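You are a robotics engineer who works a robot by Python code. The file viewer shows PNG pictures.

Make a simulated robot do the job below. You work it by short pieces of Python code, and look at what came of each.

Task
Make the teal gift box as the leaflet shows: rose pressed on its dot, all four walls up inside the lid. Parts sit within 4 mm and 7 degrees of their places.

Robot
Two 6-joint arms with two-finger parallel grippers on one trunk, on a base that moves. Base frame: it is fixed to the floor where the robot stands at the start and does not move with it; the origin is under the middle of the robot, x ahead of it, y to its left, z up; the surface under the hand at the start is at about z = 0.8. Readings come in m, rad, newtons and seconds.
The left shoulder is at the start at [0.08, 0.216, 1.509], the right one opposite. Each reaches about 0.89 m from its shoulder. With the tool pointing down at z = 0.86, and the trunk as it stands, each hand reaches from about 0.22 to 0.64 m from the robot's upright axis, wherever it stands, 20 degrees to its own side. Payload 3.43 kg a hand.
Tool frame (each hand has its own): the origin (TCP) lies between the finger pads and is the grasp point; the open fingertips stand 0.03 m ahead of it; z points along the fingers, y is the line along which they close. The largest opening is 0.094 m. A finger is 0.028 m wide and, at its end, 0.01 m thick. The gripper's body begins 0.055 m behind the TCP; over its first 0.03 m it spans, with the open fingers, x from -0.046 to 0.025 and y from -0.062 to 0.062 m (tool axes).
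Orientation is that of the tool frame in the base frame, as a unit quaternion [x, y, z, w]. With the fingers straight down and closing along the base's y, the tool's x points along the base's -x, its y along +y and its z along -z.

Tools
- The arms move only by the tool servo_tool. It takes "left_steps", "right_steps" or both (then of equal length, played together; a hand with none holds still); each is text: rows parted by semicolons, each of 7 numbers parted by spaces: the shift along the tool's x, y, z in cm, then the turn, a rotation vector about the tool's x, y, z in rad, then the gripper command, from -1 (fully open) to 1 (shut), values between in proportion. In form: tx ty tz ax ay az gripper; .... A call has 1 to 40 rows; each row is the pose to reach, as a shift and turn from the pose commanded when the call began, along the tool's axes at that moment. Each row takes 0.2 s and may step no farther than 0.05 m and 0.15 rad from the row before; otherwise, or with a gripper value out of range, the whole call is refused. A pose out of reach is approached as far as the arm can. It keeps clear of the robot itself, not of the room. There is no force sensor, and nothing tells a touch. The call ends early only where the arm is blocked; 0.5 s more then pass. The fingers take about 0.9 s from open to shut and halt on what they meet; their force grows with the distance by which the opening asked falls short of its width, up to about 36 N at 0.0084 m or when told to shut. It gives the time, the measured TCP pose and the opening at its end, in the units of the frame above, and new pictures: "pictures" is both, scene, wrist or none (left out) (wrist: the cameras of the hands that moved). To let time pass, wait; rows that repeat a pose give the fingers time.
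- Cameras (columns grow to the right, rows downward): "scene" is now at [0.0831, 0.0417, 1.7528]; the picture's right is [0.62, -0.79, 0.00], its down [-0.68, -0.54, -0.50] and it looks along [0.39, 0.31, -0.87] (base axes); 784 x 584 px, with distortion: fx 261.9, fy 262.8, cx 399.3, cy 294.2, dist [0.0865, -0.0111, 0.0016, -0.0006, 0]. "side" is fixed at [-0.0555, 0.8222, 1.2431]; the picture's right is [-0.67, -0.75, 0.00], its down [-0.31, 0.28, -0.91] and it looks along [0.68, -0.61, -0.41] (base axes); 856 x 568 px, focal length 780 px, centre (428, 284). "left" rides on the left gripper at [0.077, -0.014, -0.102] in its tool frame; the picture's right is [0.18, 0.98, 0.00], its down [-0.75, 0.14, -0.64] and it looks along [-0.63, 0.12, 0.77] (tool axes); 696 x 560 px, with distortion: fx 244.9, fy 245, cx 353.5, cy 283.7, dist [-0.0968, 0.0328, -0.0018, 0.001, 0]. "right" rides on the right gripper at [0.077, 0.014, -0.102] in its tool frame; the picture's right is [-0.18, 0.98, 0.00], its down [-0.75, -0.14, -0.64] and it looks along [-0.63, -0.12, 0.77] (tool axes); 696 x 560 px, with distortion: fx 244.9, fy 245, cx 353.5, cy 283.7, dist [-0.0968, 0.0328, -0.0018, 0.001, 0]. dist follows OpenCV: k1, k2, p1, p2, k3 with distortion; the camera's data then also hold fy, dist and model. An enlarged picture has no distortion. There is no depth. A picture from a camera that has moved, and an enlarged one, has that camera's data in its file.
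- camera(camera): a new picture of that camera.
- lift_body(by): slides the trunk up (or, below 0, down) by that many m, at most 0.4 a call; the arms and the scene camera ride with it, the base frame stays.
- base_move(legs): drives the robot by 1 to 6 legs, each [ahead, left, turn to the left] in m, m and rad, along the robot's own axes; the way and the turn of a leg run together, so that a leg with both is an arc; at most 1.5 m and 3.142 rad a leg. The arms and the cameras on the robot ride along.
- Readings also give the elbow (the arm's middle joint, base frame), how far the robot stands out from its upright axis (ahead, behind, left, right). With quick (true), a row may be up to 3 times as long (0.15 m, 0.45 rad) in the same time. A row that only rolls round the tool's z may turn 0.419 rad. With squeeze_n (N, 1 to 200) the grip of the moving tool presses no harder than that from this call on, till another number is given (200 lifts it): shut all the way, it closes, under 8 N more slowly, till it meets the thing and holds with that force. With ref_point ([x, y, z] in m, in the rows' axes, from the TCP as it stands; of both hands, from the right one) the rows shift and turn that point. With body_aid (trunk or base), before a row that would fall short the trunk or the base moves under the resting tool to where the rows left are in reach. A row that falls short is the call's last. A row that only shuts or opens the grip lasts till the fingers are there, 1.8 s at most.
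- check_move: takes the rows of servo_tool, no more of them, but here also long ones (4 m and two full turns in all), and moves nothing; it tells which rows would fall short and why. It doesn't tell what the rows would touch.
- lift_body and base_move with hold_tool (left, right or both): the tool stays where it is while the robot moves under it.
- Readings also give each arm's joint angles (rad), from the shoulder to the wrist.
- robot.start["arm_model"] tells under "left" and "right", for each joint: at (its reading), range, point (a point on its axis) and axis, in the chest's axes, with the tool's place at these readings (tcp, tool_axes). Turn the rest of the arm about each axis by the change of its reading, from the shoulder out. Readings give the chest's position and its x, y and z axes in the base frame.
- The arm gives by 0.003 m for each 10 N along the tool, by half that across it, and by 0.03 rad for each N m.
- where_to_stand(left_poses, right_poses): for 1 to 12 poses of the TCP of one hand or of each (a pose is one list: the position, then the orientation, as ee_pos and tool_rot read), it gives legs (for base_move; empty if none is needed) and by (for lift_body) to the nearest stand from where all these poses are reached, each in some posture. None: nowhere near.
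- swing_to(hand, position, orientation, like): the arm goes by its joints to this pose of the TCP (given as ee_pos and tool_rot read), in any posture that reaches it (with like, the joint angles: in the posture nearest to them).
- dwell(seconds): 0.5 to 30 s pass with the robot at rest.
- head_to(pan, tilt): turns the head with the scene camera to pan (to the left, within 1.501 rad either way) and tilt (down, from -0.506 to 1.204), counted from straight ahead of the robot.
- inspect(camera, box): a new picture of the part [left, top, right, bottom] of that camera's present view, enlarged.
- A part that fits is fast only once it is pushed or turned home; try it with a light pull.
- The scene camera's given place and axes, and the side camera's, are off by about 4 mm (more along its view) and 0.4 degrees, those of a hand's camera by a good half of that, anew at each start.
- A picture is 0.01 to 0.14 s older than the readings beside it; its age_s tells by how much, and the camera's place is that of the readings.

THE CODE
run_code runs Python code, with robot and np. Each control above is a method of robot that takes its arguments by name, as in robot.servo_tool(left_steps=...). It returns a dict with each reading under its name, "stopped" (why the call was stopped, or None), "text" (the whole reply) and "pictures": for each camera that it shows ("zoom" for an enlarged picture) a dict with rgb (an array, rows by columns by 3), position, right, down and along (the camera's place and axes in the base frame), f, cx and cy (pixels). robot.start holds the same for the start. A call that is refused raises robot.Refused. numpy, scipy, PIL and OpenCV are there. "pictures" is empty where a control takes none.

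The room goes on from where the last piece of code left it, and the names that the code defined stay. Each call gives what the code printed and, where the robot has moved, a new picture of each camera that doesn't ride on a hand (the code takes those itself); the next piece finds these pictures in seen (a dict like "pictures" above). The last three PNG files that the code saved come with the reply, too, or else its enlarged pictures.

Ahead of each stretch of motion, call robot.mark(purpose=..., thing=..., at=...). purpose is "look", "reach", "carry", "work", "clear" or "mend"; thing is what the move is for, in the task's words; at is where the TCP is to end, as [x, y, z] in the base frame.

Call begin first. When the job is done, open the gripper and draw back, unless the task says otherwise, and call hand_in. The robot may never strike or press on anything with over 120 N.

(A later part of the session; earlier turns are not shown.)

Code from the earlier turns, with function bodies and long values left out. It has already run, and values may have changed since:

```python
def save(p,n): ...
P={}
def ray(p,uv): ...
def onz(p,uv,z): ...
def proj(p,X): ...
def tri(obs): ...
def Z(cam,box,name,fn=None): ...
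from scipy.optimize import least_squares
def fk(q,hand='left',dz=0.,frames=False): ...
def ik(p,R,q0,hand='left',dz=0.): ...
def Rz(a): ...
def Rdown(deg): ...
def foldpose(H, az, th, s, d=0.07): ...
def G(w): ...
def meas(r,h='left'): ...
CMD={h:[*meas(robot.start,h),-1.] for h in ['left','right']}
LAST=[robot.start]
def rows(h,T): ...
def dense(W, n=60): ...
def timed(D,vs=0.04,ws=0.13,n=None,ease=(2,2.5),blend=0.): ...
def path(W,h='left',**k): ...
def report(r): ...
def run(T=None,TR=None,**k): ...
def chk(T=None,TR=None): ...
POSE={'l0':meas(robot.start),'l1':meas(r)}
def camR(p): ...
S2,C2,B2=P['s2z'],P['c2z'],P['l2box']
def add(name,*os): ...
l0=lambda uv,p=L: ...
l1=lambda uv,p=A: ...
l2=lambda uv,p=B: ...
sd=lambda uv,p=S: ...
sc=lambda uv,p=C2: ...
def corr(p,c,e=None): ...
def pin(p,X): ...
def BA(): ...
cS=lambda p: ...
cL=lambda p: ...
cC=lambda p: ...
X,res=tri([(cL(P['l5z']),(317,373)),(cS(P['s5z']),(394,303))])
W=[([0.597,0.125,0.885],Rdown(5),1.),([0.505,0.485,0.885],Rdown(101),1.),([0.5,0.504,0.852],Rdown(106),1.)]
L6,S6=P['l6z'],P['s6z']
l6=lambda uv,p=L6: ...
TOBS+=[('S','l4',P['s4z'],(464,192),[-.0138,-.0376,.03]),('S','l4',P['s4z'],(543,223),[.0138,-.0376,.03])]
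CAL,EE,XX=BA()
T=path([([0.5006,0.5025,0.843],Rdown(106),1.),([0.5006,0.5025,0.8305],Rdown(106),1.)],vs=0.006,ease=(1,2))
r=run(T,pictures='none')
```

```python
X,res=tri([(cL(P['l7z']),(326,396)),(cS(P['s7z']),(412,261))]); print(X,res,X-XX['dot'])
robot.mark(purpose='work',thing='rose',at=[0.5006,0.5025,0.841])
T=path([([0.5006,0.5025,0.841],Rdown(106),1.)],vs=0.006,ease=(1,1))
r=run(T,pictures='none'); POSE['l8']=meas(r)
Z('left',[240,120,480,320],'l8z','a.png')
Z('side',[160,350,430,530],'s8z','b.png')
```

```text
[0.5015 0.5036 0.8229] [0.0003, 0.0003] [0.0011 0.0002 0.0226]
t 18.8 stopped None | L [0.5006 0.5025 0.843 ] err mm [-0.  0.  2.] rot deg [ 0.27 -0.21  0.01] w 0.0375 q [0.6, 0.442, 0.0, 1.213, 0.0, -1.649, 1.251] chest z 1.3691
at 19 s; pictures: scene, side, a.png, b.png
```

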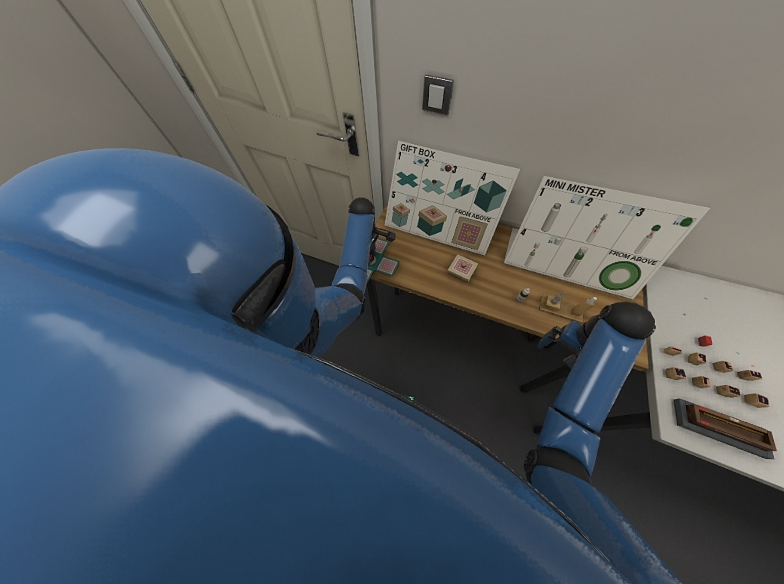

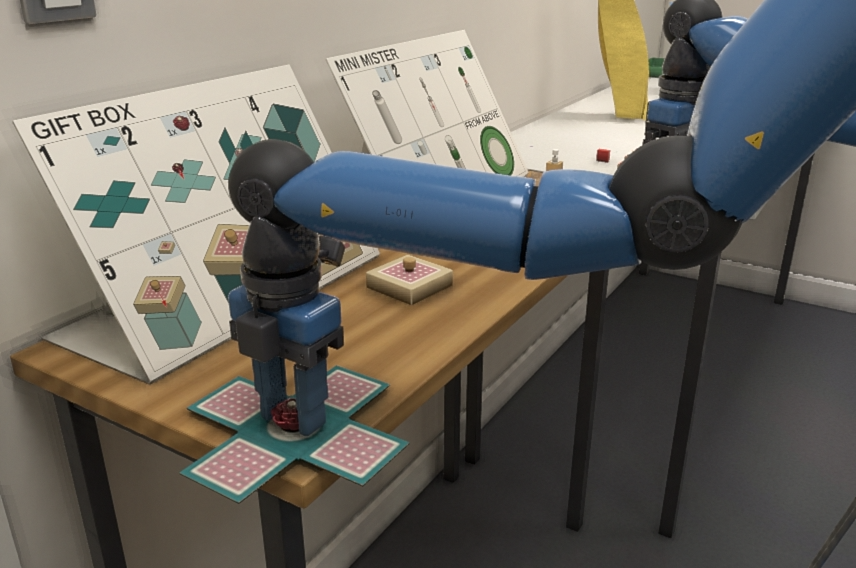

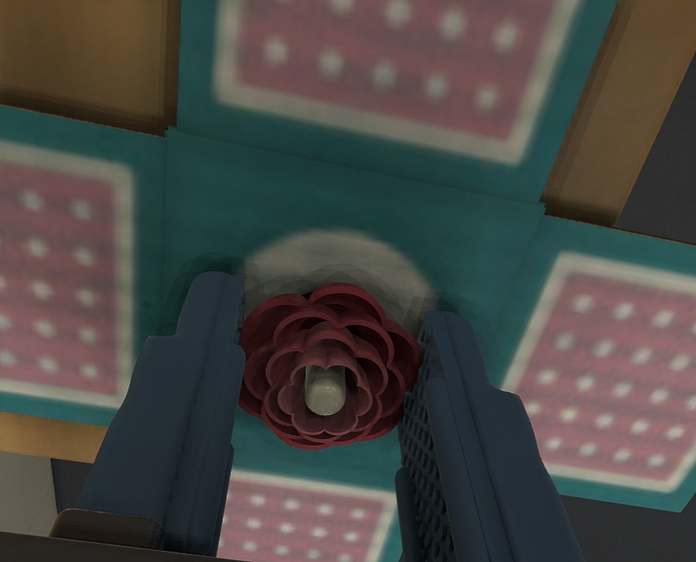

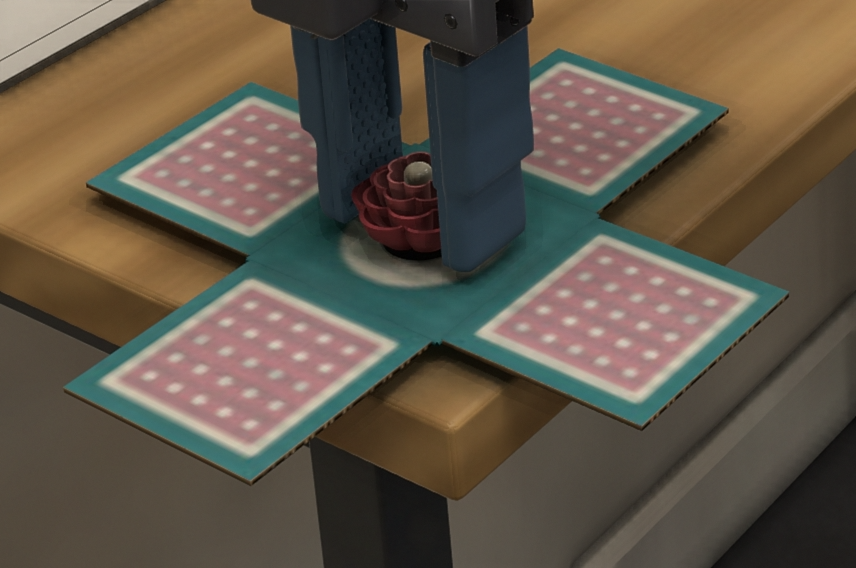

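```python
def uvec(az): return np.array([np.cos(np.radians(az)),np.sin(np.radians(az)),0.])
ZZ=np.array([0,0,1.])
def fp(H,az,o,h,th):
    R=foldpose(H,az,th,-1)[1]; return H-uvec(az)*o+ZZ*h,R
BC=np.array([0.501,0.5031,0.7993]); AZ=15.8; HB=0.037
H=BC-HB*uvec(AZ)
p0=np.array([0.5006,0.5025,0.8342])
T1=[(np.array([0.5006,0.5025,0.837]),Rdown(106),1.),(p0,Rdown(106),1.),(p0,Rdown(106),G(0.056))]
sv=list(CMD['left']); CMD['left']=list(T1[-1])
g1=G(0.056); g2=G(0.04)
W=[(*fp(H,AZ,-0.037,0.068,90),g1),(*fp(H,AZ,0.02,0.088,65),g1),(*fp(H,AZ,0.075,0.075,42),g2),(*fp(H,AZ,0.108,0.036,19),g2),(*fp(H,AZ,0.112,0,0),g2)]
T2=path(W,vs=0.03,ws=0.12,blend=0.8,ease=(2,4))
T2=[(p,R,g1 if i<7 else g2) for i,(p,R,g) in enumerate(T2)]
CMD['left']=sv
q=np.array(r['left_joint angles'])
for p,R,g in T2:
    q,e,m=ik(p,R,q,dz=-0.139); print(p,q.round(2),round(e,4),round(m,2))
_=chk(T1+T2)
```

```text
[0.5007 0.5026 0.8414] [ 0.6   0.45  0.    1.2   0.   -1.65  1.25] 0.0 0.36
[0.4987 0.5023 0.8592] [ 0.6   0.44  0.    1.27  0.   -1.71  1.25] 0.0 0.3
[0.489  0.4997 0.8717] [ 0.62  0.36  0.    1.43  0.03 -1.7   1.23] 0.0 0.31
[0.4748 0.4957 0.8769] [ 0.65  0.26  0.    1.58  0.08 -1.64  1.21] 0.0 0.36
[0.4605 0.4916 0.8821] [ 0.68  0.16  0.    1.71  0.13 -1.57  1.18] 0.0 0.43
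[0.4461 0.4876 0.8853] [ 0.72  0.07  0.    1.81  0.18 -1.48  1.14] 0.0 0.53
[0.4312 0.4834 0.8836] [ 0.77 -0.02  0.    1.87  0.25 -1.36  1.09] 0.0 0.65
[0.4163 0.4791 0.88  ] [ 0.82 -0.11  0.    1.91  0.34 -1.23  1.01] 0.0 0.65
[0.4015 0.475  0.876 ] [ 0.88 -0.19  0.    1.93  0.46 -1.1   0.89] 0.0 0.64
[0.3894 0.4715 0.8688] [ 0.94 -0.25  0.    1.9   0.62 -0.98  0.74] 0.0 0.66
[0.3801 0.4689 0.8582] [ 1.   -0.3   0.    1.85  0.82 -0.87  0.53] 0.0 0.72
[0.3711 0.4664 0.8472] [ 1.06 -0.32  0.    1.76  1.06 -0.81  0.27] 0.0 0.8
[0.3636 0.4642 0.8359] [ 1.11 -0.33  0.    1.66  1.32 -0.8  -0.  ] 0.0 0.76
[0.3603 0.4633 0.8239] [ 1.14 -0.3   0.    1.53  1.57 -0.84 -0.26] 0.0 0.72
[0.3591 0.4629 0.8131] [ 1.16 -0.27  0.    1.39  1.77 -0.9  -0.47] 0.0 0.71
[0.3583 0.4627 0.8054] [ 1.17 -0.23  0.    1.28  1.9  -0.97 -0.61] 0.0 0.7
[0.3578 0.4626 0.8008] [ 1.17 -0.21  0.    1.2   1.97 -1.01 -0.68] 0.0 0.69
[0.3576 0.4625 0.7993] [ 1.17 -0.2   0.    1.18  1.99 -1.03 -0.71] 0.0 0.69
left hand would fall short: row 13, 14, 15, 16, 17, 18, 19, 20, 21 (row 13: the arm would meet the robot's body; short by 0.007 m and 0.052 rad; another posture of the arm reaches the last pose; with body_aid the robot looks for a place from which the rows are in reach)
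at 19 s; pictures: scene, side
```

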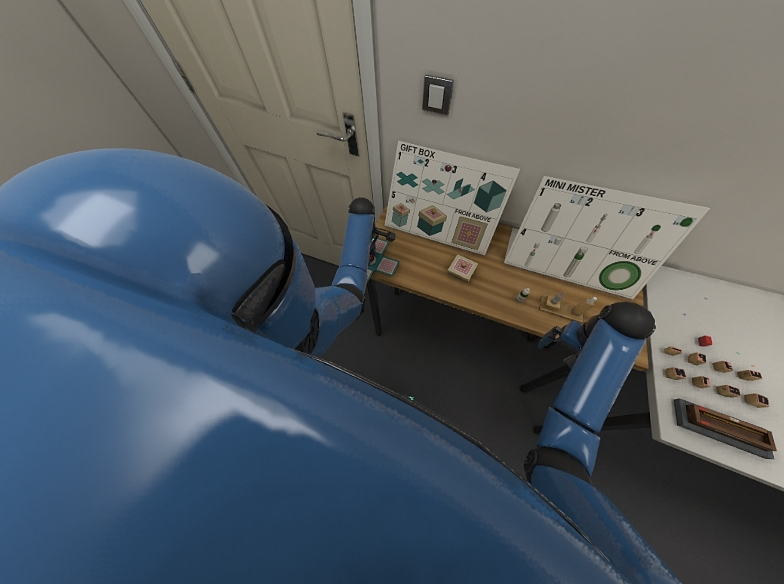

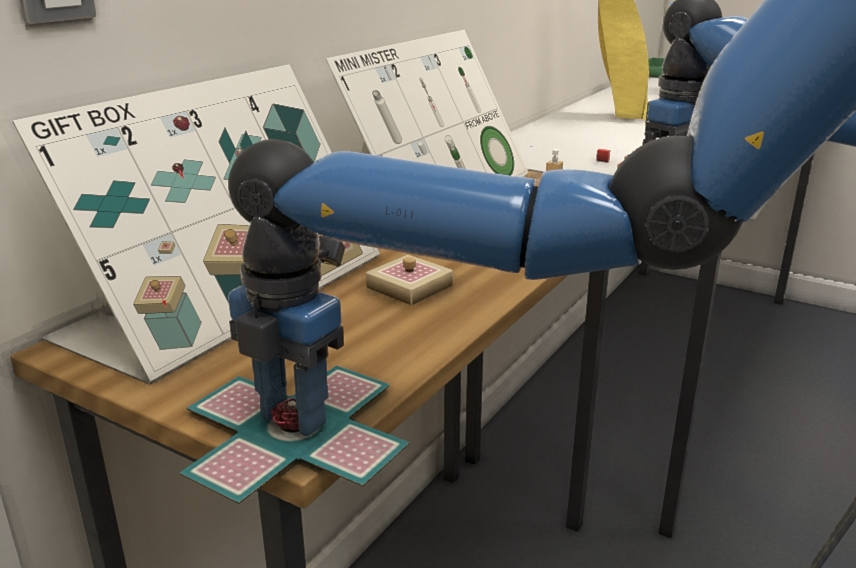

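```python
def plan_first(az):
    H=BC-HB*uvec(az); Rv=Rdown(106+az-15.8)
    T1=path([([0.5006,0.5025,0.840],Rv,1.),(p0,Rv,1.)],vs=0.006,ws=0.1,blend=0.5,ease=(1,1))
    T1+=[(p0,Rv,G(0.056))]
    sv=list(CMD['left']); CMD['left']=list(T1[-1])
    W=[(*fp(H,az,-0.037,0.068,90),g1),(*fp(H,az,0.02,0.088,65),g1),(*fp(H,az,0.075,0.075,42),g2),(*fp(H,az,0.108,0.036,19),g2),(*fp(H,az,0.112,0,0),g2)]
    T2=path(W,vs=0.03,ws=0.12,blend=0.8,ease=(2,4))
    T2=[(p,R,g1 if i<7 else g2) for i,(p,R,g) in enumerate(T2)]
    CMD['left']=sv
    return T1,T2,H
for az in [4,0,-4]:
    T1,T2,H=plan_first(az)
    T3=[(*foldpose(H,az,th,-1),1.) for th in [0,15,30,45,60,75,90,105,115]]
    print(az,len(T1),len(T2)); _=chk(T1+T2+T3)
    q=np.array(r['left_joint angles']); Q=[]
    for p,R,g in T2+T3:
        q,e,m=ik(p,R,q,dz=-0.139); Q.append(q)
    Q=np.array(Q); print(Q.min(0).round(2),Q.max(0).round(2))
```

```text
4 6 18
every row is in reach
[ 0.53 -0.18  0.    0.72 -0.2  -1.87 -0.65] [ 1.32  0.73  0.    1.83  1.84 -1.03  1.1 ]
0 6 18
every row is in reach
[ 0.52 -0.12  0.    0.74 -0.22 -1.86 -0.64] [ 1.34  0.72  0.    1.8   1.78 -1.12  1.03]
-4 7 18
every row is in reach
[ 0.51 -0.06  0.    0.77 -0.24 -1.86 -0.66] [ 1.36  0.7   0.    1.76  1.73 -1.19  0.97]
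at 19 s; pictures: scene, side
```

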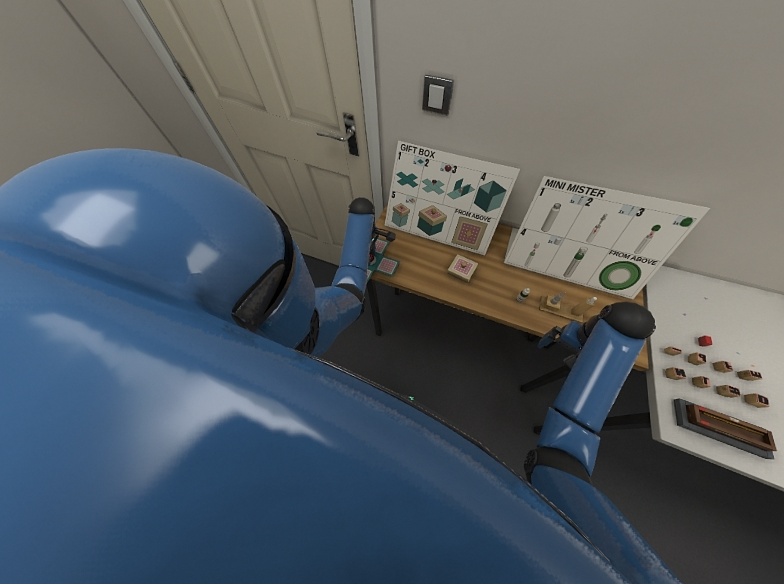

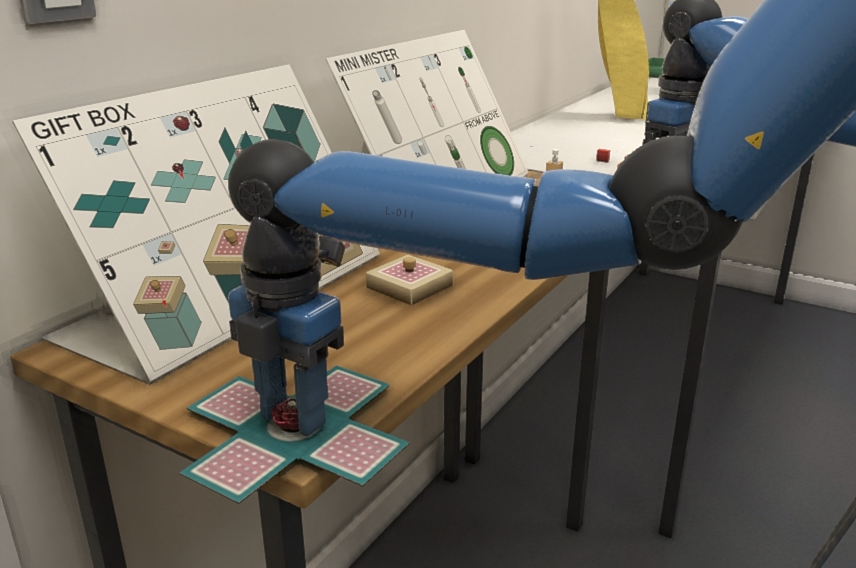

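```python
AZ=0.
T1,T2,H=plan_first(AZ)
robot.mark(purpose='carry',thing='teal gift box',at=[0.5006,0.5025,0.8342])
r=run(T1,pictures='none'); POSE['l9']=meas(r)
P['l9']=robot.camera(camera='left')['pictures']['left']
Z('left',[150,60,550,330],'l9z','c.png')
if not r['stopped'] and r['left_grip_width']>0.05:
    robot.mark(purpose='reach',thing='first wall',at=[float(x) for x in foldpose(H,AZ,0,-1)[0]])
    r=run(T2,pictures='none'); POSE['l10']=meas(r)
    Z('left',[240,120,480,320],'l10z','a.png')
    Z('side',[160,340,500,560],'s10z','b.png')
```

```text
t 20.2 stopped None | L [0.5004 0.5032 0.8351] err mm [-0.2  0.7  0.9] rot deg [ 0.16 -0.16  0.12] w 0.0556 q [0.6, 0.445, 0.0, 1.189, 0.0, -1.628, 0.977] chest z 1.3691
t 24.3 stopped None | L [0.3526 0.5037 0.7997] err mm [0.6 0.6 0.4] rot deg [ 0.29 -0.17  0.06] w 0.0405 q [1.342, 0.049, 0.0, 0.92, 1.705, -1.384, -0.618] chest z 1.3691
at 24 s; pictures: scene, side, c.png, a.png, b.png
```

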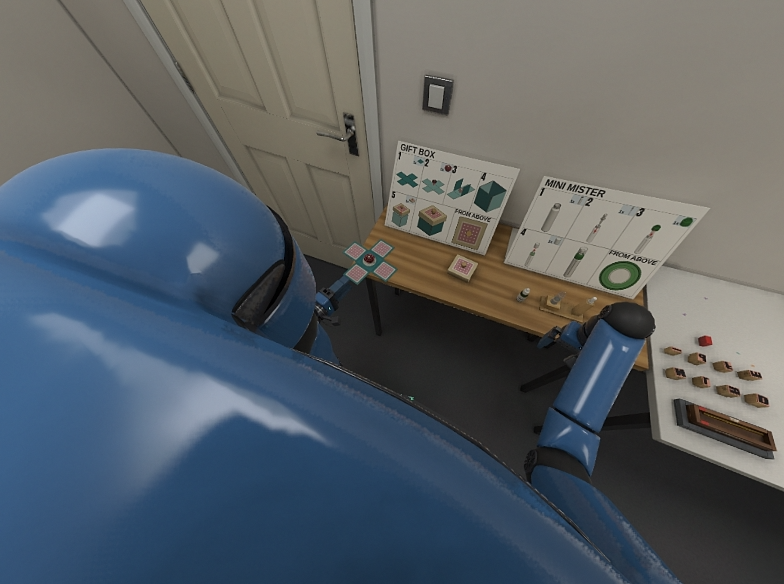

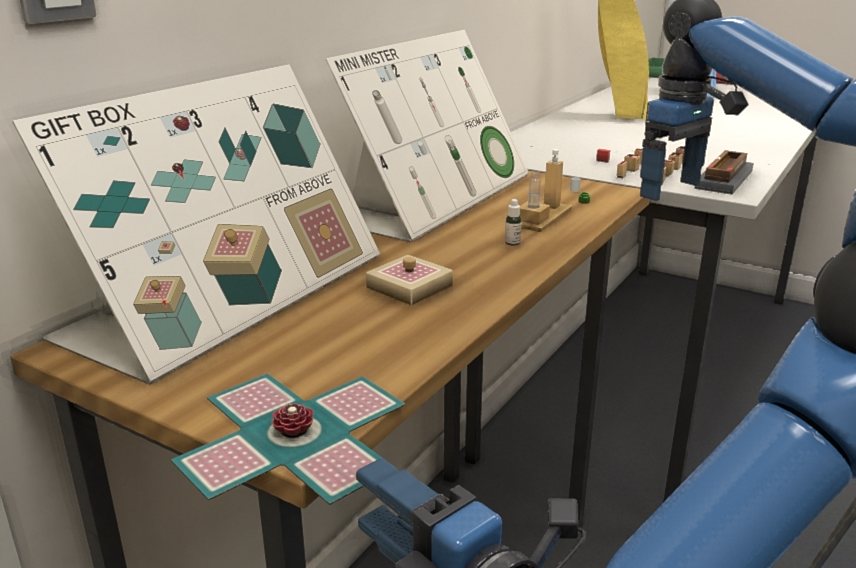

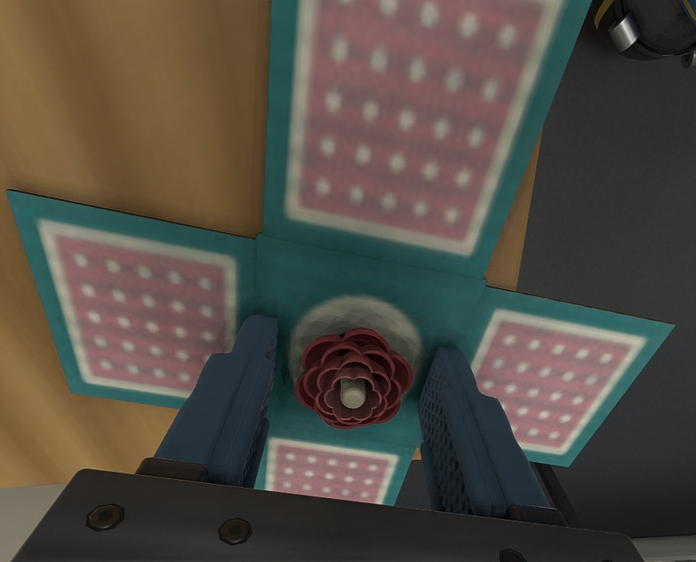

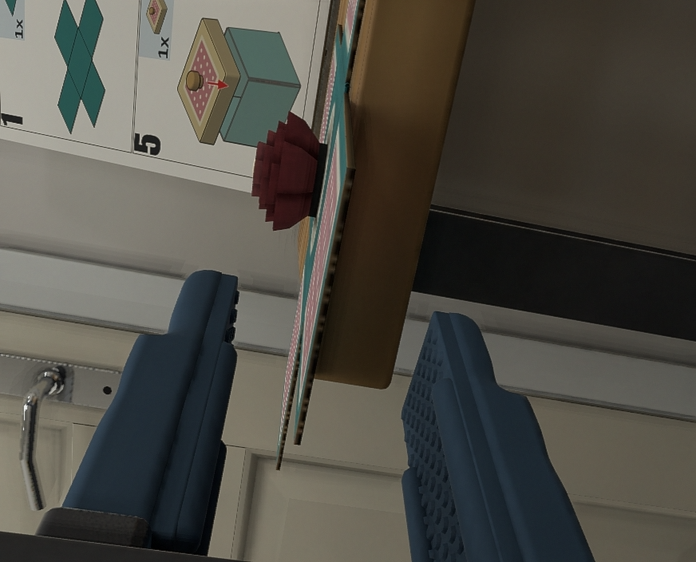

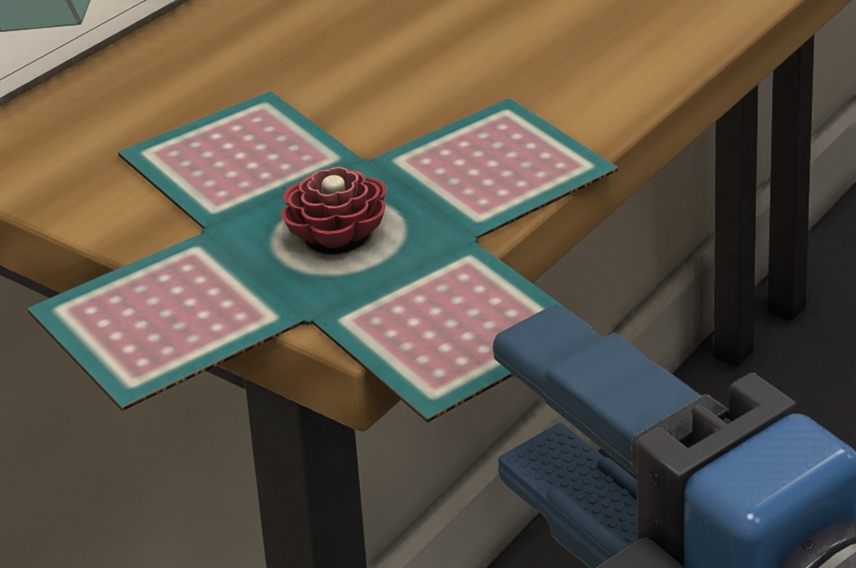

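```python
L10,S10=P['l10z'],P['s10z']
p,R=POSE['l10']
def toolray(pic,uv,pose):
    o,d=ray(cL(pic),uv); return pose[1].T@(o-pose[0]),pose[1].T@d
for uv,xx in [((238,277),.0138),((437,313),.0138),((402,415),-.0138)]:
    o,d=toolray(L10,uv,POSE['l10']); print('tip',o+d*(0.03-o[2])/d[2])
for uv in [(351,168),(298,443)]:
    o,d=toolray(L10,uv,POSE['l10']); X=o+d*(0.039-o[2])/d[2]; print('flap end',X,p+R@X)
cs={'n+':(427,416),'+n':(122,404),'+f':(28,309),'f+':(119,154),'f-':(271,92),'-f':(509,98),'-n':(618,167)}
def model(c,az,hw=0.036,hl=0.1097):
    u=uvec(az);w=uvec(az+90)
    return {'n+':c-hl*u+hw*w,'n-':c-hl*u-hw*w,'f+':c+hl*u+hw*w,'f-':c+hl*u-hw*w,'+n':c+hl*w-hw*u,'+f':c+hl*w+hw*u,'-n':c-hl*w-hw*u,'-f':c-hl*w+hw*u}
def fitcard(obs):
    def f(x):
        m=model(np.array([x[0],x[1],0.8001]),x[2]); return np.concatenate([pin(p,m[k])-uv for p,d in obs for k,uv in d.items()])
    s=least_squares(f,[0.5,0.5,0]); print('card',s.x,'res',np.abs(s.fun).max().round(1)); return s.x
fitcard([(cS(S10),cs)])
fitcard([(cL(P['l9z']),{'f-':(7,189),'f+':(70,393),'n-':(674,325),'n+':(568,466)})])
```

```text
tip [ 0.0142 -0.0214  0.03  ]
tip [0.014  0.0217 0.03  ]
tip [-0.0137  0.0212  0.03  ]
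flap end [ 0.0373 -0.002   0.039 ] [0.3916 0.4665 0.8016]
flap end [-0.0341 -0.0015  0.039 ] [0.3916 0.5378 0.8014]
card [0.5016 0.503  0.1854] res 2.8
card [ 0.5012  0.5035 -0.0169] res 2.9
at 24 s; pictures: none, as the robot has not moved
```

```python
H=np.array([0.464,0.503,0.801]); D=0.075
def arc(H,az,ths,g=1.,d=None): return [(*foldpose(H,az,t,-1,d or D),g) for t in ths]
T=path(arc(H,AZ,[0],g2),vs=0.015)
r=run(T,pictures='none')
if not r['stopped']:
    r=run(arc(H,AZ,[0],1.),pictures='none')
    Z('side',[160,340,500,560],'s11z','a.png')
    Z('left',[240,120,480,320],'l11z','b.png')
```

```text
t 25.6 stopped None | L [0.389  0.5034 0.8025] err mm [-0.   0.4  1.5] rot deg [ 0.34 -0.23  0.11] w 0.0405 q [1.223, 0.073, 0.0, 0.902, 1.773, -1.286, -0.627] chest z 1.3691
t 27.7 stopped None | L [0.3888 0.5041 0.8014] err mm [-0.2  1.1  0.4] rot deg [0.   0.   0.23] w 0.0054 q [1.223, 0.075, 0.0, 0.897, 1.775, -1.286, -0.63] chest z 1.3691
at 28 s; pictures: scene, side, a.png, b.png
```

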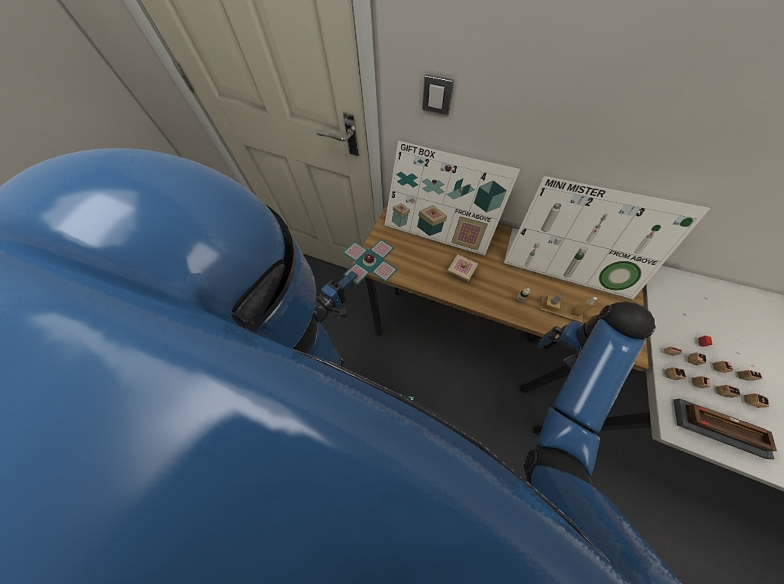

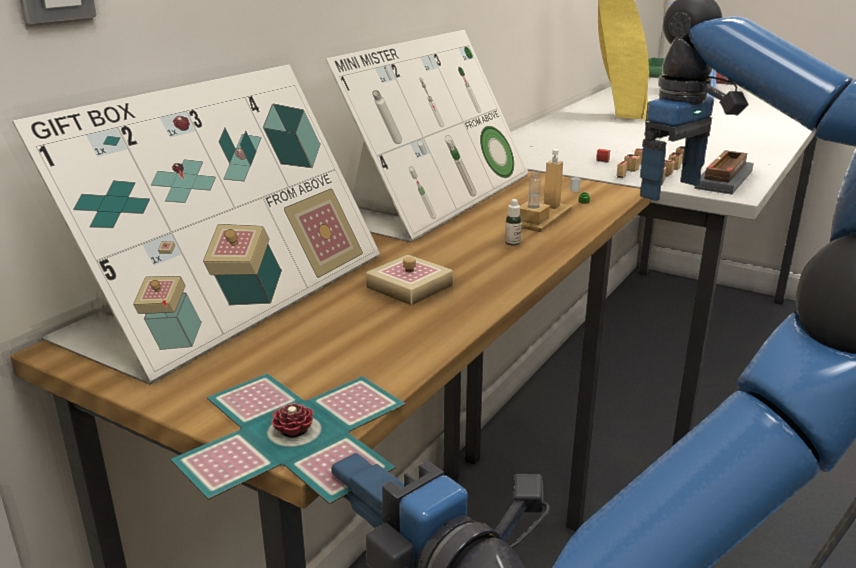

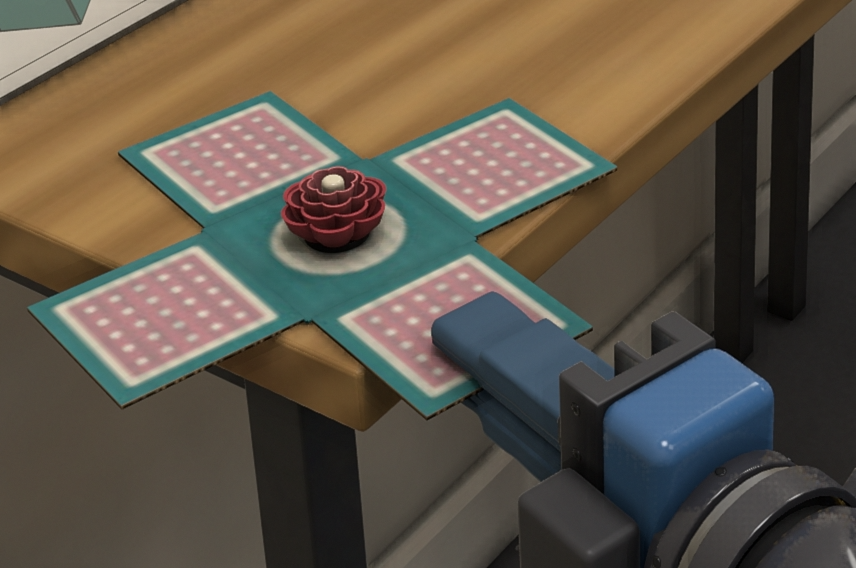

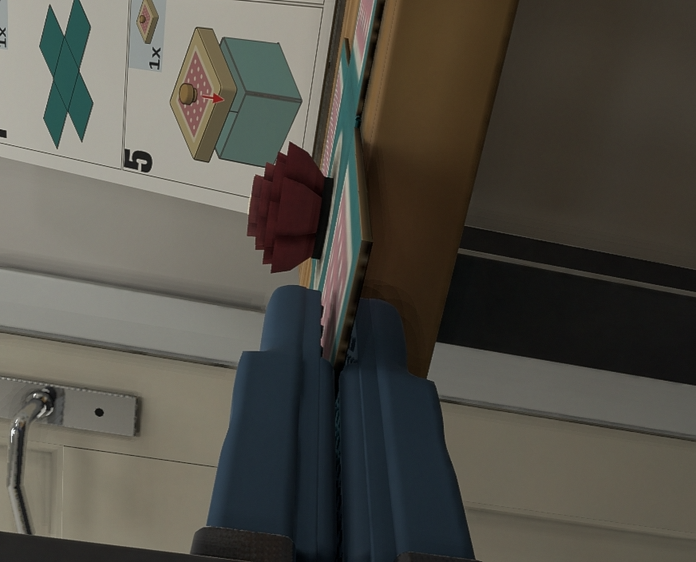

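```python
Z('left',[320,215,400,290],'t','a.png')
Z('side',[310,430,430,530],'t2','b.png')
```

```text
at 28 s; pictures: a.png, b.png
```

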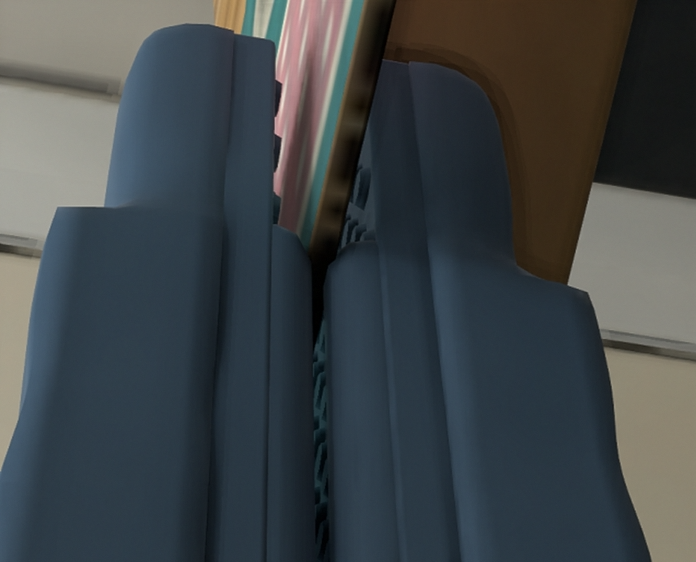

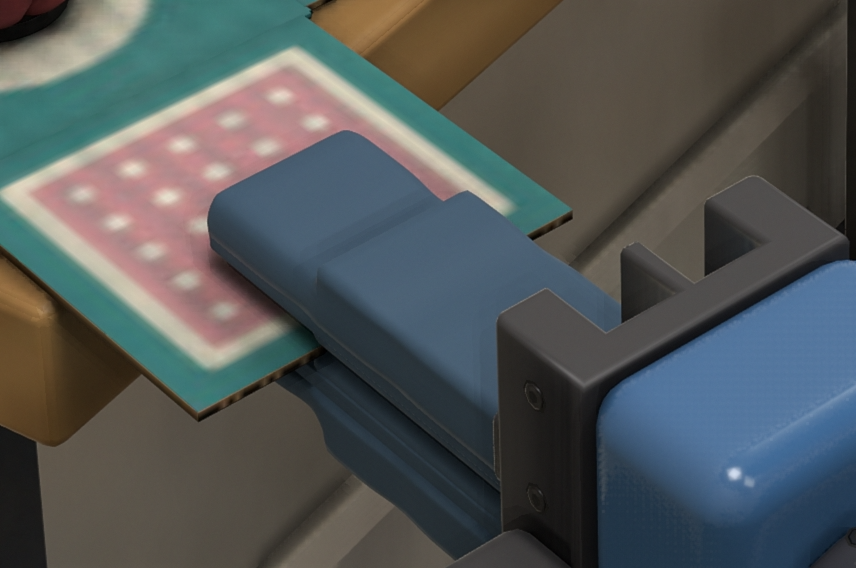

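```python
robot.mark(purpose='work',thing='first wall',at=[float(x) for x in foldpose(H,AZ,100,-1,D)[0]])
T=timed(arc(H,AZ,np.linspace(0,100,101)),ws=0.11,ease=(3,3)); print(len(T))
r=run(T,pictures='none'); POSE['l12']=meas(r)
Z('left',[220,100,500,330],'l12z','a.png')
Z('side',[150,300,450,520],'s12z','b.png')
```

```text
19
t 31.7 stopped None | L [0.4769 0.5018 0.8774] err mm [-0.1 -1.2  2.5] rot deg [ 0.26 -0.51  0.22] w 0.0054 q [0.588, 0.473, 0.0, 1.264, -0.098, -1.873, 0.965] chest z 1.3691
at 32 s; pictures: scene, side, a.png, b.png
```

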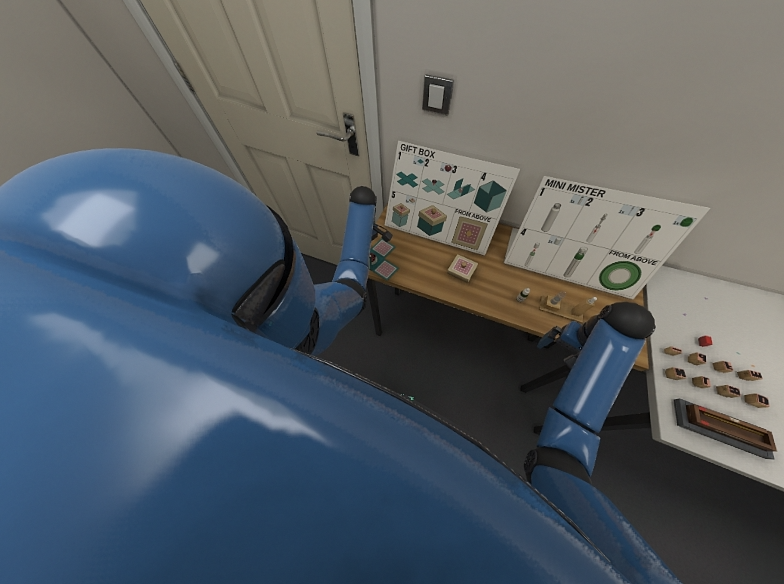

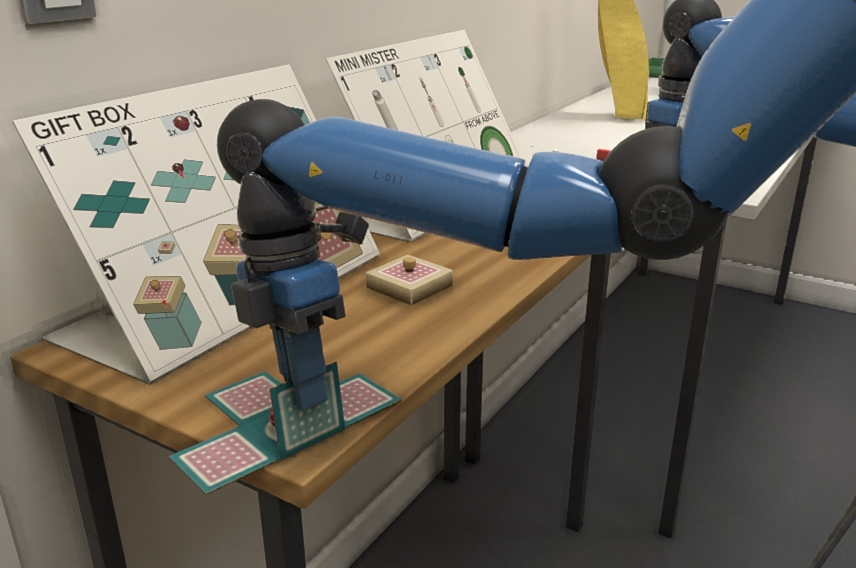

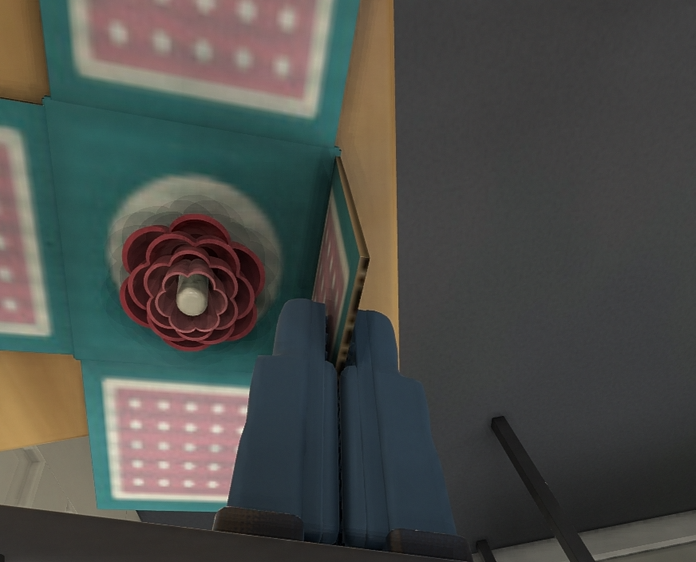

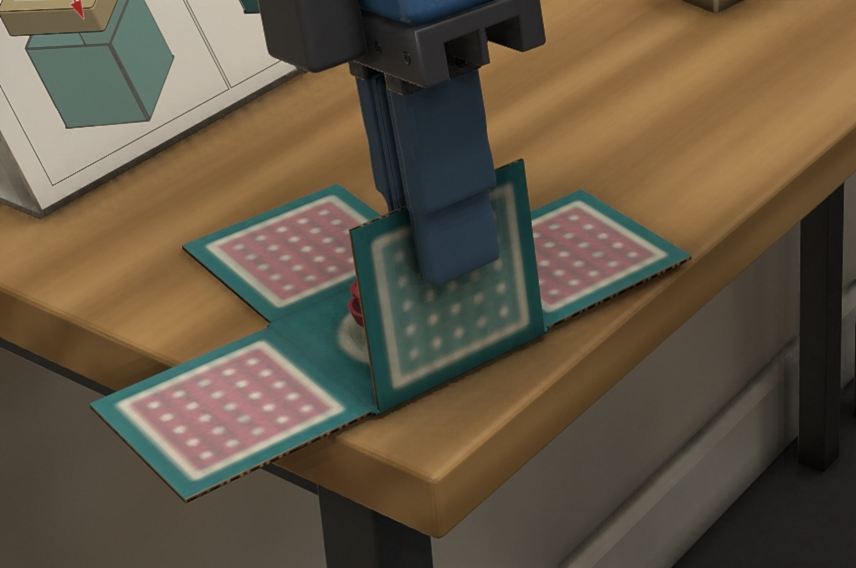

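```python
L12,S12=cL(P['l12z']),cS(P['s12z'])
top,res=tri([(L12,(364,259)),(S12,(521,160))]); bot,res2=tri([(L12,(338,158)),(S12,(543,333))])
print(top,res,bot,res2,np.degrees(np.arctan2(top[2]-bot[2],-(top[0]-bot[0]))),np.linalg.norm(top-bot))
for k,uv in {'+n':(186,499),'+f':(90,405),'f+':(183,246),'f-':(336,184),'-f':(581,190),'-n':(690,258)}.items(): print(k,onz(S12,uv,0.8001))
print(onz(L12,(44,97),0.8005),onz(L12,(340,147),0.8005),onz(L12,(75,358),0.8005))
print('+f',tri([(L12,(97,511)),(S12,(90,405))]))
Z('side',[250,420,310,470],'t','a.png')
Z('left',[335,135,395,215],'t2','b.png')
```

```text
[0.4781 0.4665 0.8723] [0.0001, 0.0001] [0.4704 0.4665 0.8006] [0.0003, 0.0003] 96.10687327698822 0.07208900398888386
+n [0.473  0.6109 0.8001]
+f [0.5424 0.6127 0.8001]
f+ [0.6161 0.5392 0.8001]
f- [0.6173 0.4678 0.8001]
-f [0.5442 0.3928 0.8001]
-n [0.4734 0.3917 0.8001]
[0.546  0.4643 0.8005] [0.4705 0.4639 0.8005] [0.5459 0.5396 0.8005]
+f (array([0.5437, 0.6129, 0.8002]), [0.0009, 0.0009])
at 32 s; pictures: a.png, b.png
```

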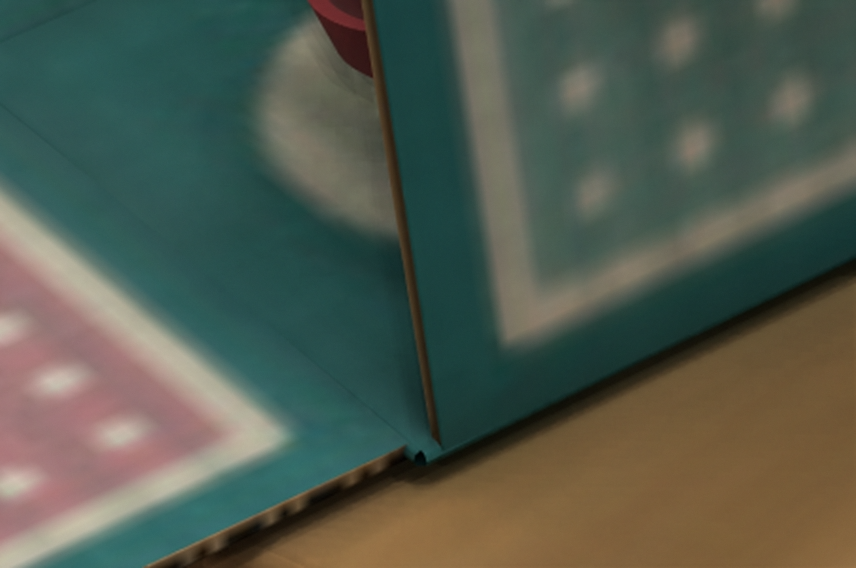

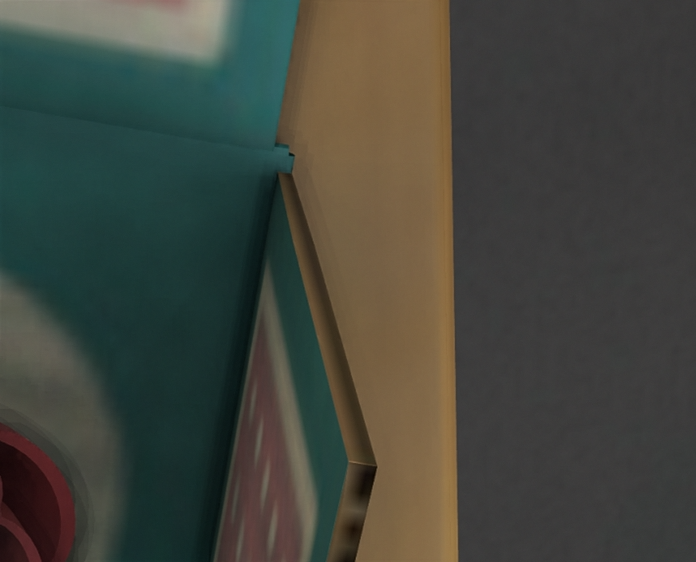

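```python
r=run([(CMD['left'][0],CMD['left'][1],G(0.036))],pictures='none'); POSE['l13']=meas(r)
Z('left',[220,100,500,330],'l13z','a.png')
Z('side',[150,300,450,520],'s13z','b.png')
```

```text
t 32.7 stopped None | L [0.4766 0.5018 0.8769] err mm [-0.4 -1.2  2. ] rot deg [ 0.28 -0.51  0.38] w 0.0363 q [0.588, 0.471, 0.0, 1.262, -0.098, -1.869, 0.965] chest z 1.3691
at 33 s; pictures: scene, side, a.png, b.png
```

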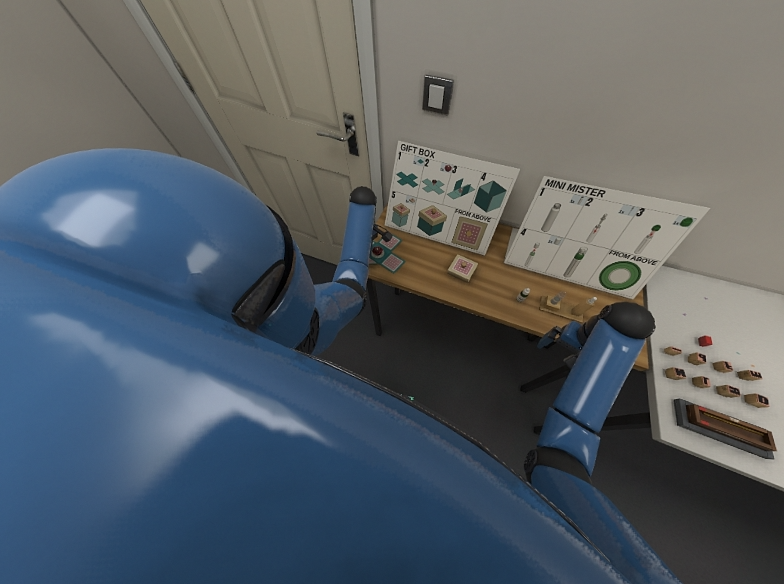

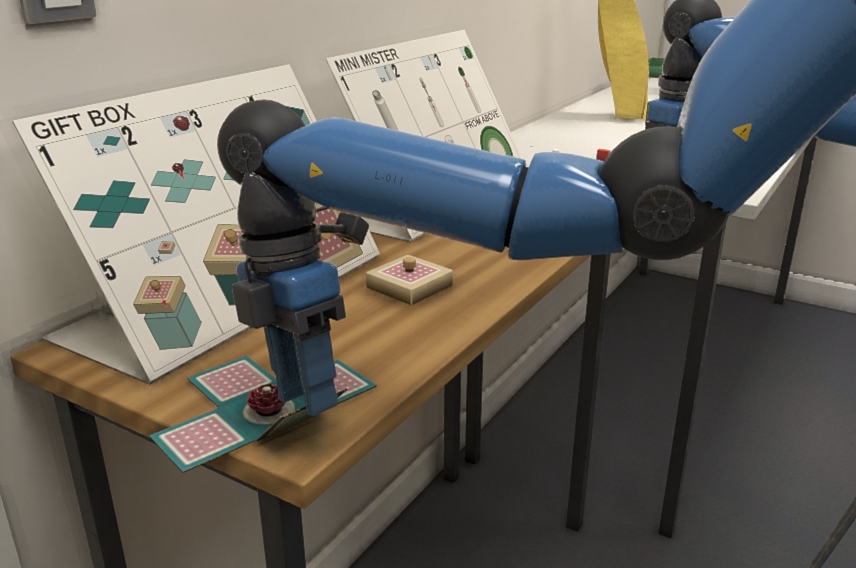

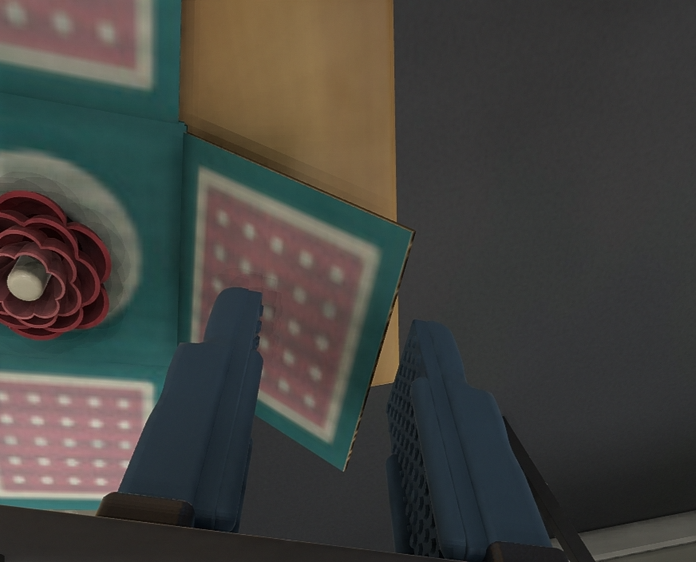

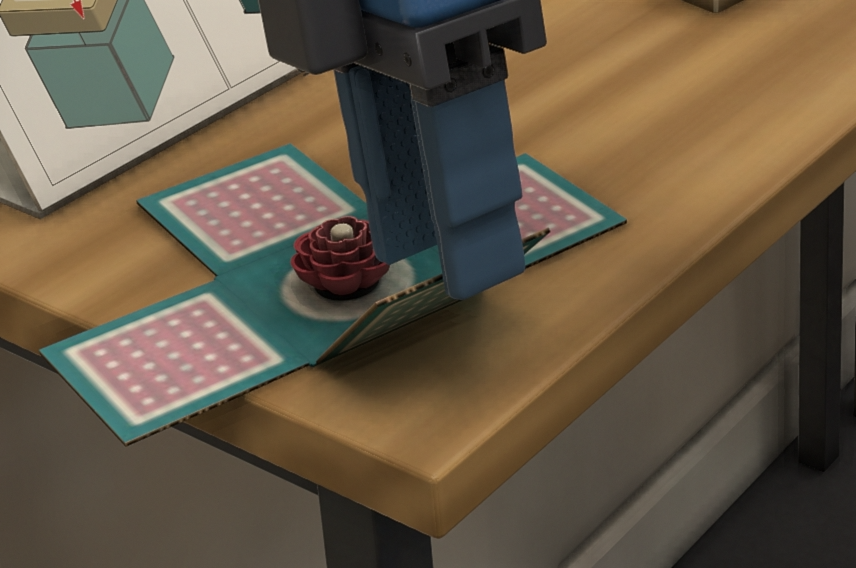

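```python
L13,S13=cL(P['l13z']),cS(P['s13z'])
top,res=tri([(L13,(414,231)),(S13,(548,229))]); top2,res3=tri([(L13,(345,470)),(S13,(377,303))]); bot=onz(L13,(188,132),0.8); bot2=onz(S13,(316,363),0.8)
print(top,res,top2,res3,bot,bot2,np.degrees(np.arctan2(top[2]-bot[2],-(top[0]-bot[0]))),np.linalg.norm(top-bot))
fitcard([(S13,{'+n':(126,442),'+f':(40,350),'f+':(137,201),'f-':(290,144),'-f':(526,153),'-n':(627,221)})])
import time
r=robot.dwell(seconds=0.5) if False else None
Z('side',[240,370,370,460],'t','a.png')
Z('scene',[335,225,415,290],'t2','b.png')
```

```text
[0.4619 0.4672 0.8508] [0.0001, 0.0001] [0.4624 0.539  0.8511] [0.0001, 0.0001] [0.5114 0.4666 0.8   ] [0.5111 0.5394 0.8   ] 45.71329915512552 0.07095278033242336
card [ 0.5497  0.5024 -0.4342] res 1.5
at 33 s; pictures: a.png, b.png
```

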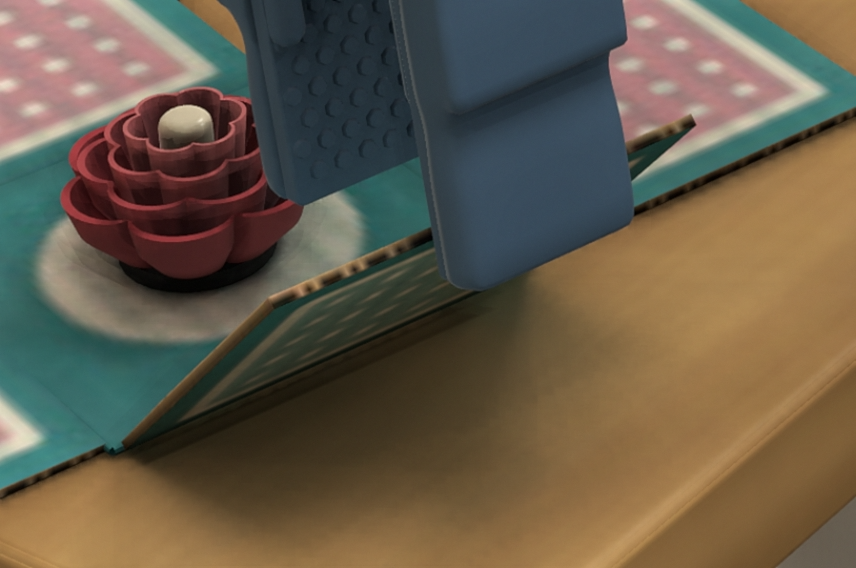

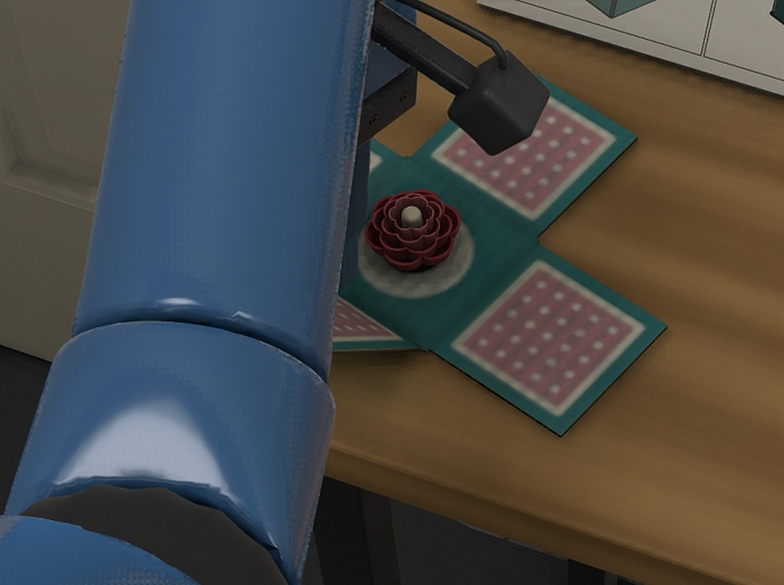

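```python
HB=0.0375
def wp(c,az,th,e=0.006,d=0.0755,g=1.):
    Hh=np.array(c)-HB*uvec(az); R=foldpose(Hh,az,th,-1)[1]
    return (Hh-R@np.array([0,-e,d]),R,g)
def ss(t): t=np.clip(t,0,1); return t*t*(3-2*t)
c0=np.array([0.549,0.503,0.8005]); c1=np.array([0.505,0.503,0.7995])
g3=G(0.036)
Ta=path([wp(c0,-0.4,52,0,0.100,g3),wp(c0,-0.4,46,0,0.092,g3),wp(c0,-0.4,46,0,0.075,g3)],vs=0.02,ws=0.12,blend=0.6)
Db=[]
for t in np.linspace(0,1,301):
    th=46+(93-46)*ss(t/0.28)+ (124-93)*ss((t-0.78)/0.22)
    Db.append(wp(c0+(c1-c0)*ss(t/0.7),-0.4-179.6*ss((t-0.08)/0.82),th,0.006*ss(t/0.2),0.075+0.0005*ss(t/0.2)))
Tb=timed(Db,ws=0.135,ease=(3,3)); print(len(Ta),len(Tb))
def ikpath(T,q=None,every=3):
    q=np.array(LAST[0]['left_joint angles'] if q is None else q); 
    for i,(p,R,g) in enumerate(T):
        q,e,m=ik(p,R,q,dz=LAST[0]['chest position'][2]-1.5084)
        if i%every==0 or i==len(T)-1: print(i,p,q.round(2),round(e,4),round(m,2))
    return q
Tc=[wp(c1,-180,th) for th in [135,120,100,80]]
ikpath(Ta+Tb+Tc)
_=chk(Ta[::2]+Tb[::2]+Tc)
```

```text
11 34
0 [0.4761 0.503  0.875 ] [ 0.59  0.46  0.    1.28 -0.08 -1.86  0.96] 0.0 0.15
3 [0.4654 0.5033 0.8768] [ 0.69  0.28  0.    1.55  0.12 -1.69  0.9 ] 0.0 0.31
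6 [0.4539 0.5036 0.8787] [ 0.82  0.11  0.    1.7   0.39 -1.44  0.76] 0.0 0.57
9 [0.4566 0.5036 0.8573] [ 0.89  0.04  0.    1.63  0.62 -1.21  0.59] 0.0 0.8
12 [0.4626 0.5036 0.8582] [ 0.85  0.08  0.    1.63  0.52 -1.27  0.67] 0.0 0.74
15 [0.4787 0.5078 0.8707] [ 0.72  0.27  0.    1.53  0.22 -1.58  0.8 ] 0.0 0.42
18 [0.4961 0.5164 0.8758] [ 0.63  0.46  0.    1.28 -0.   -1.75  0.63] 0.0 0.26
21 [0.4988 0.5287 0.8758] [ 0.62  0.5   0.    1.22 -0.05 -1.73  0.23] 0.0 0.27
24 [0.504  0.5384 0.8756] [ 0.63  0.52  0.    1.19 -0.05 -1.7  -0.18] 0.0 0.31
27 [0.513  0.5425 0.8754] [ 0.63  0.54  0.    1.16 -0.04 -1.67 -0.58] 0.0 0.34
30 [0.5235 0.5402 0.8753] [ 0.62  0.55  0.    1.14 -0.03 -1.64 -0.97] 0.0 0.36
33 [0.5332 0.5321 0.8752] [ 0.61  0.56  0.    1.13 -0.01 -1.63 -1.35] 0.0 0.38
36 [0.541  0.5193 0.8752] [ 0.59  0.55  0.    1.13  0.01 -1.63 -1.73] 0.0 0.37
39 [0.5382 0.5049 0.8751] [ 0.59  0.47  0.    1.26  0.07 -1.61 -2.1 ] 0.0 0.39
42 [0.5112 0.503  0.8685] [ 0.71  0.24  0.    1.52  0.33 -1.37 -2.29] 0.0 0.63
45 [0.4934 0.503  0.8571] [ 0.82  0.1   0.    1.55  0.61 -1.14 -2.5 ] 0.0 0.5
48 [0.5615 0.503  0.8728] [ 0.51  0.76  0.    0.74 -0.08 -1.65 -2.08] 0.0 0.35
every row is in reach
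at 33 s; pictures: scene, side
```

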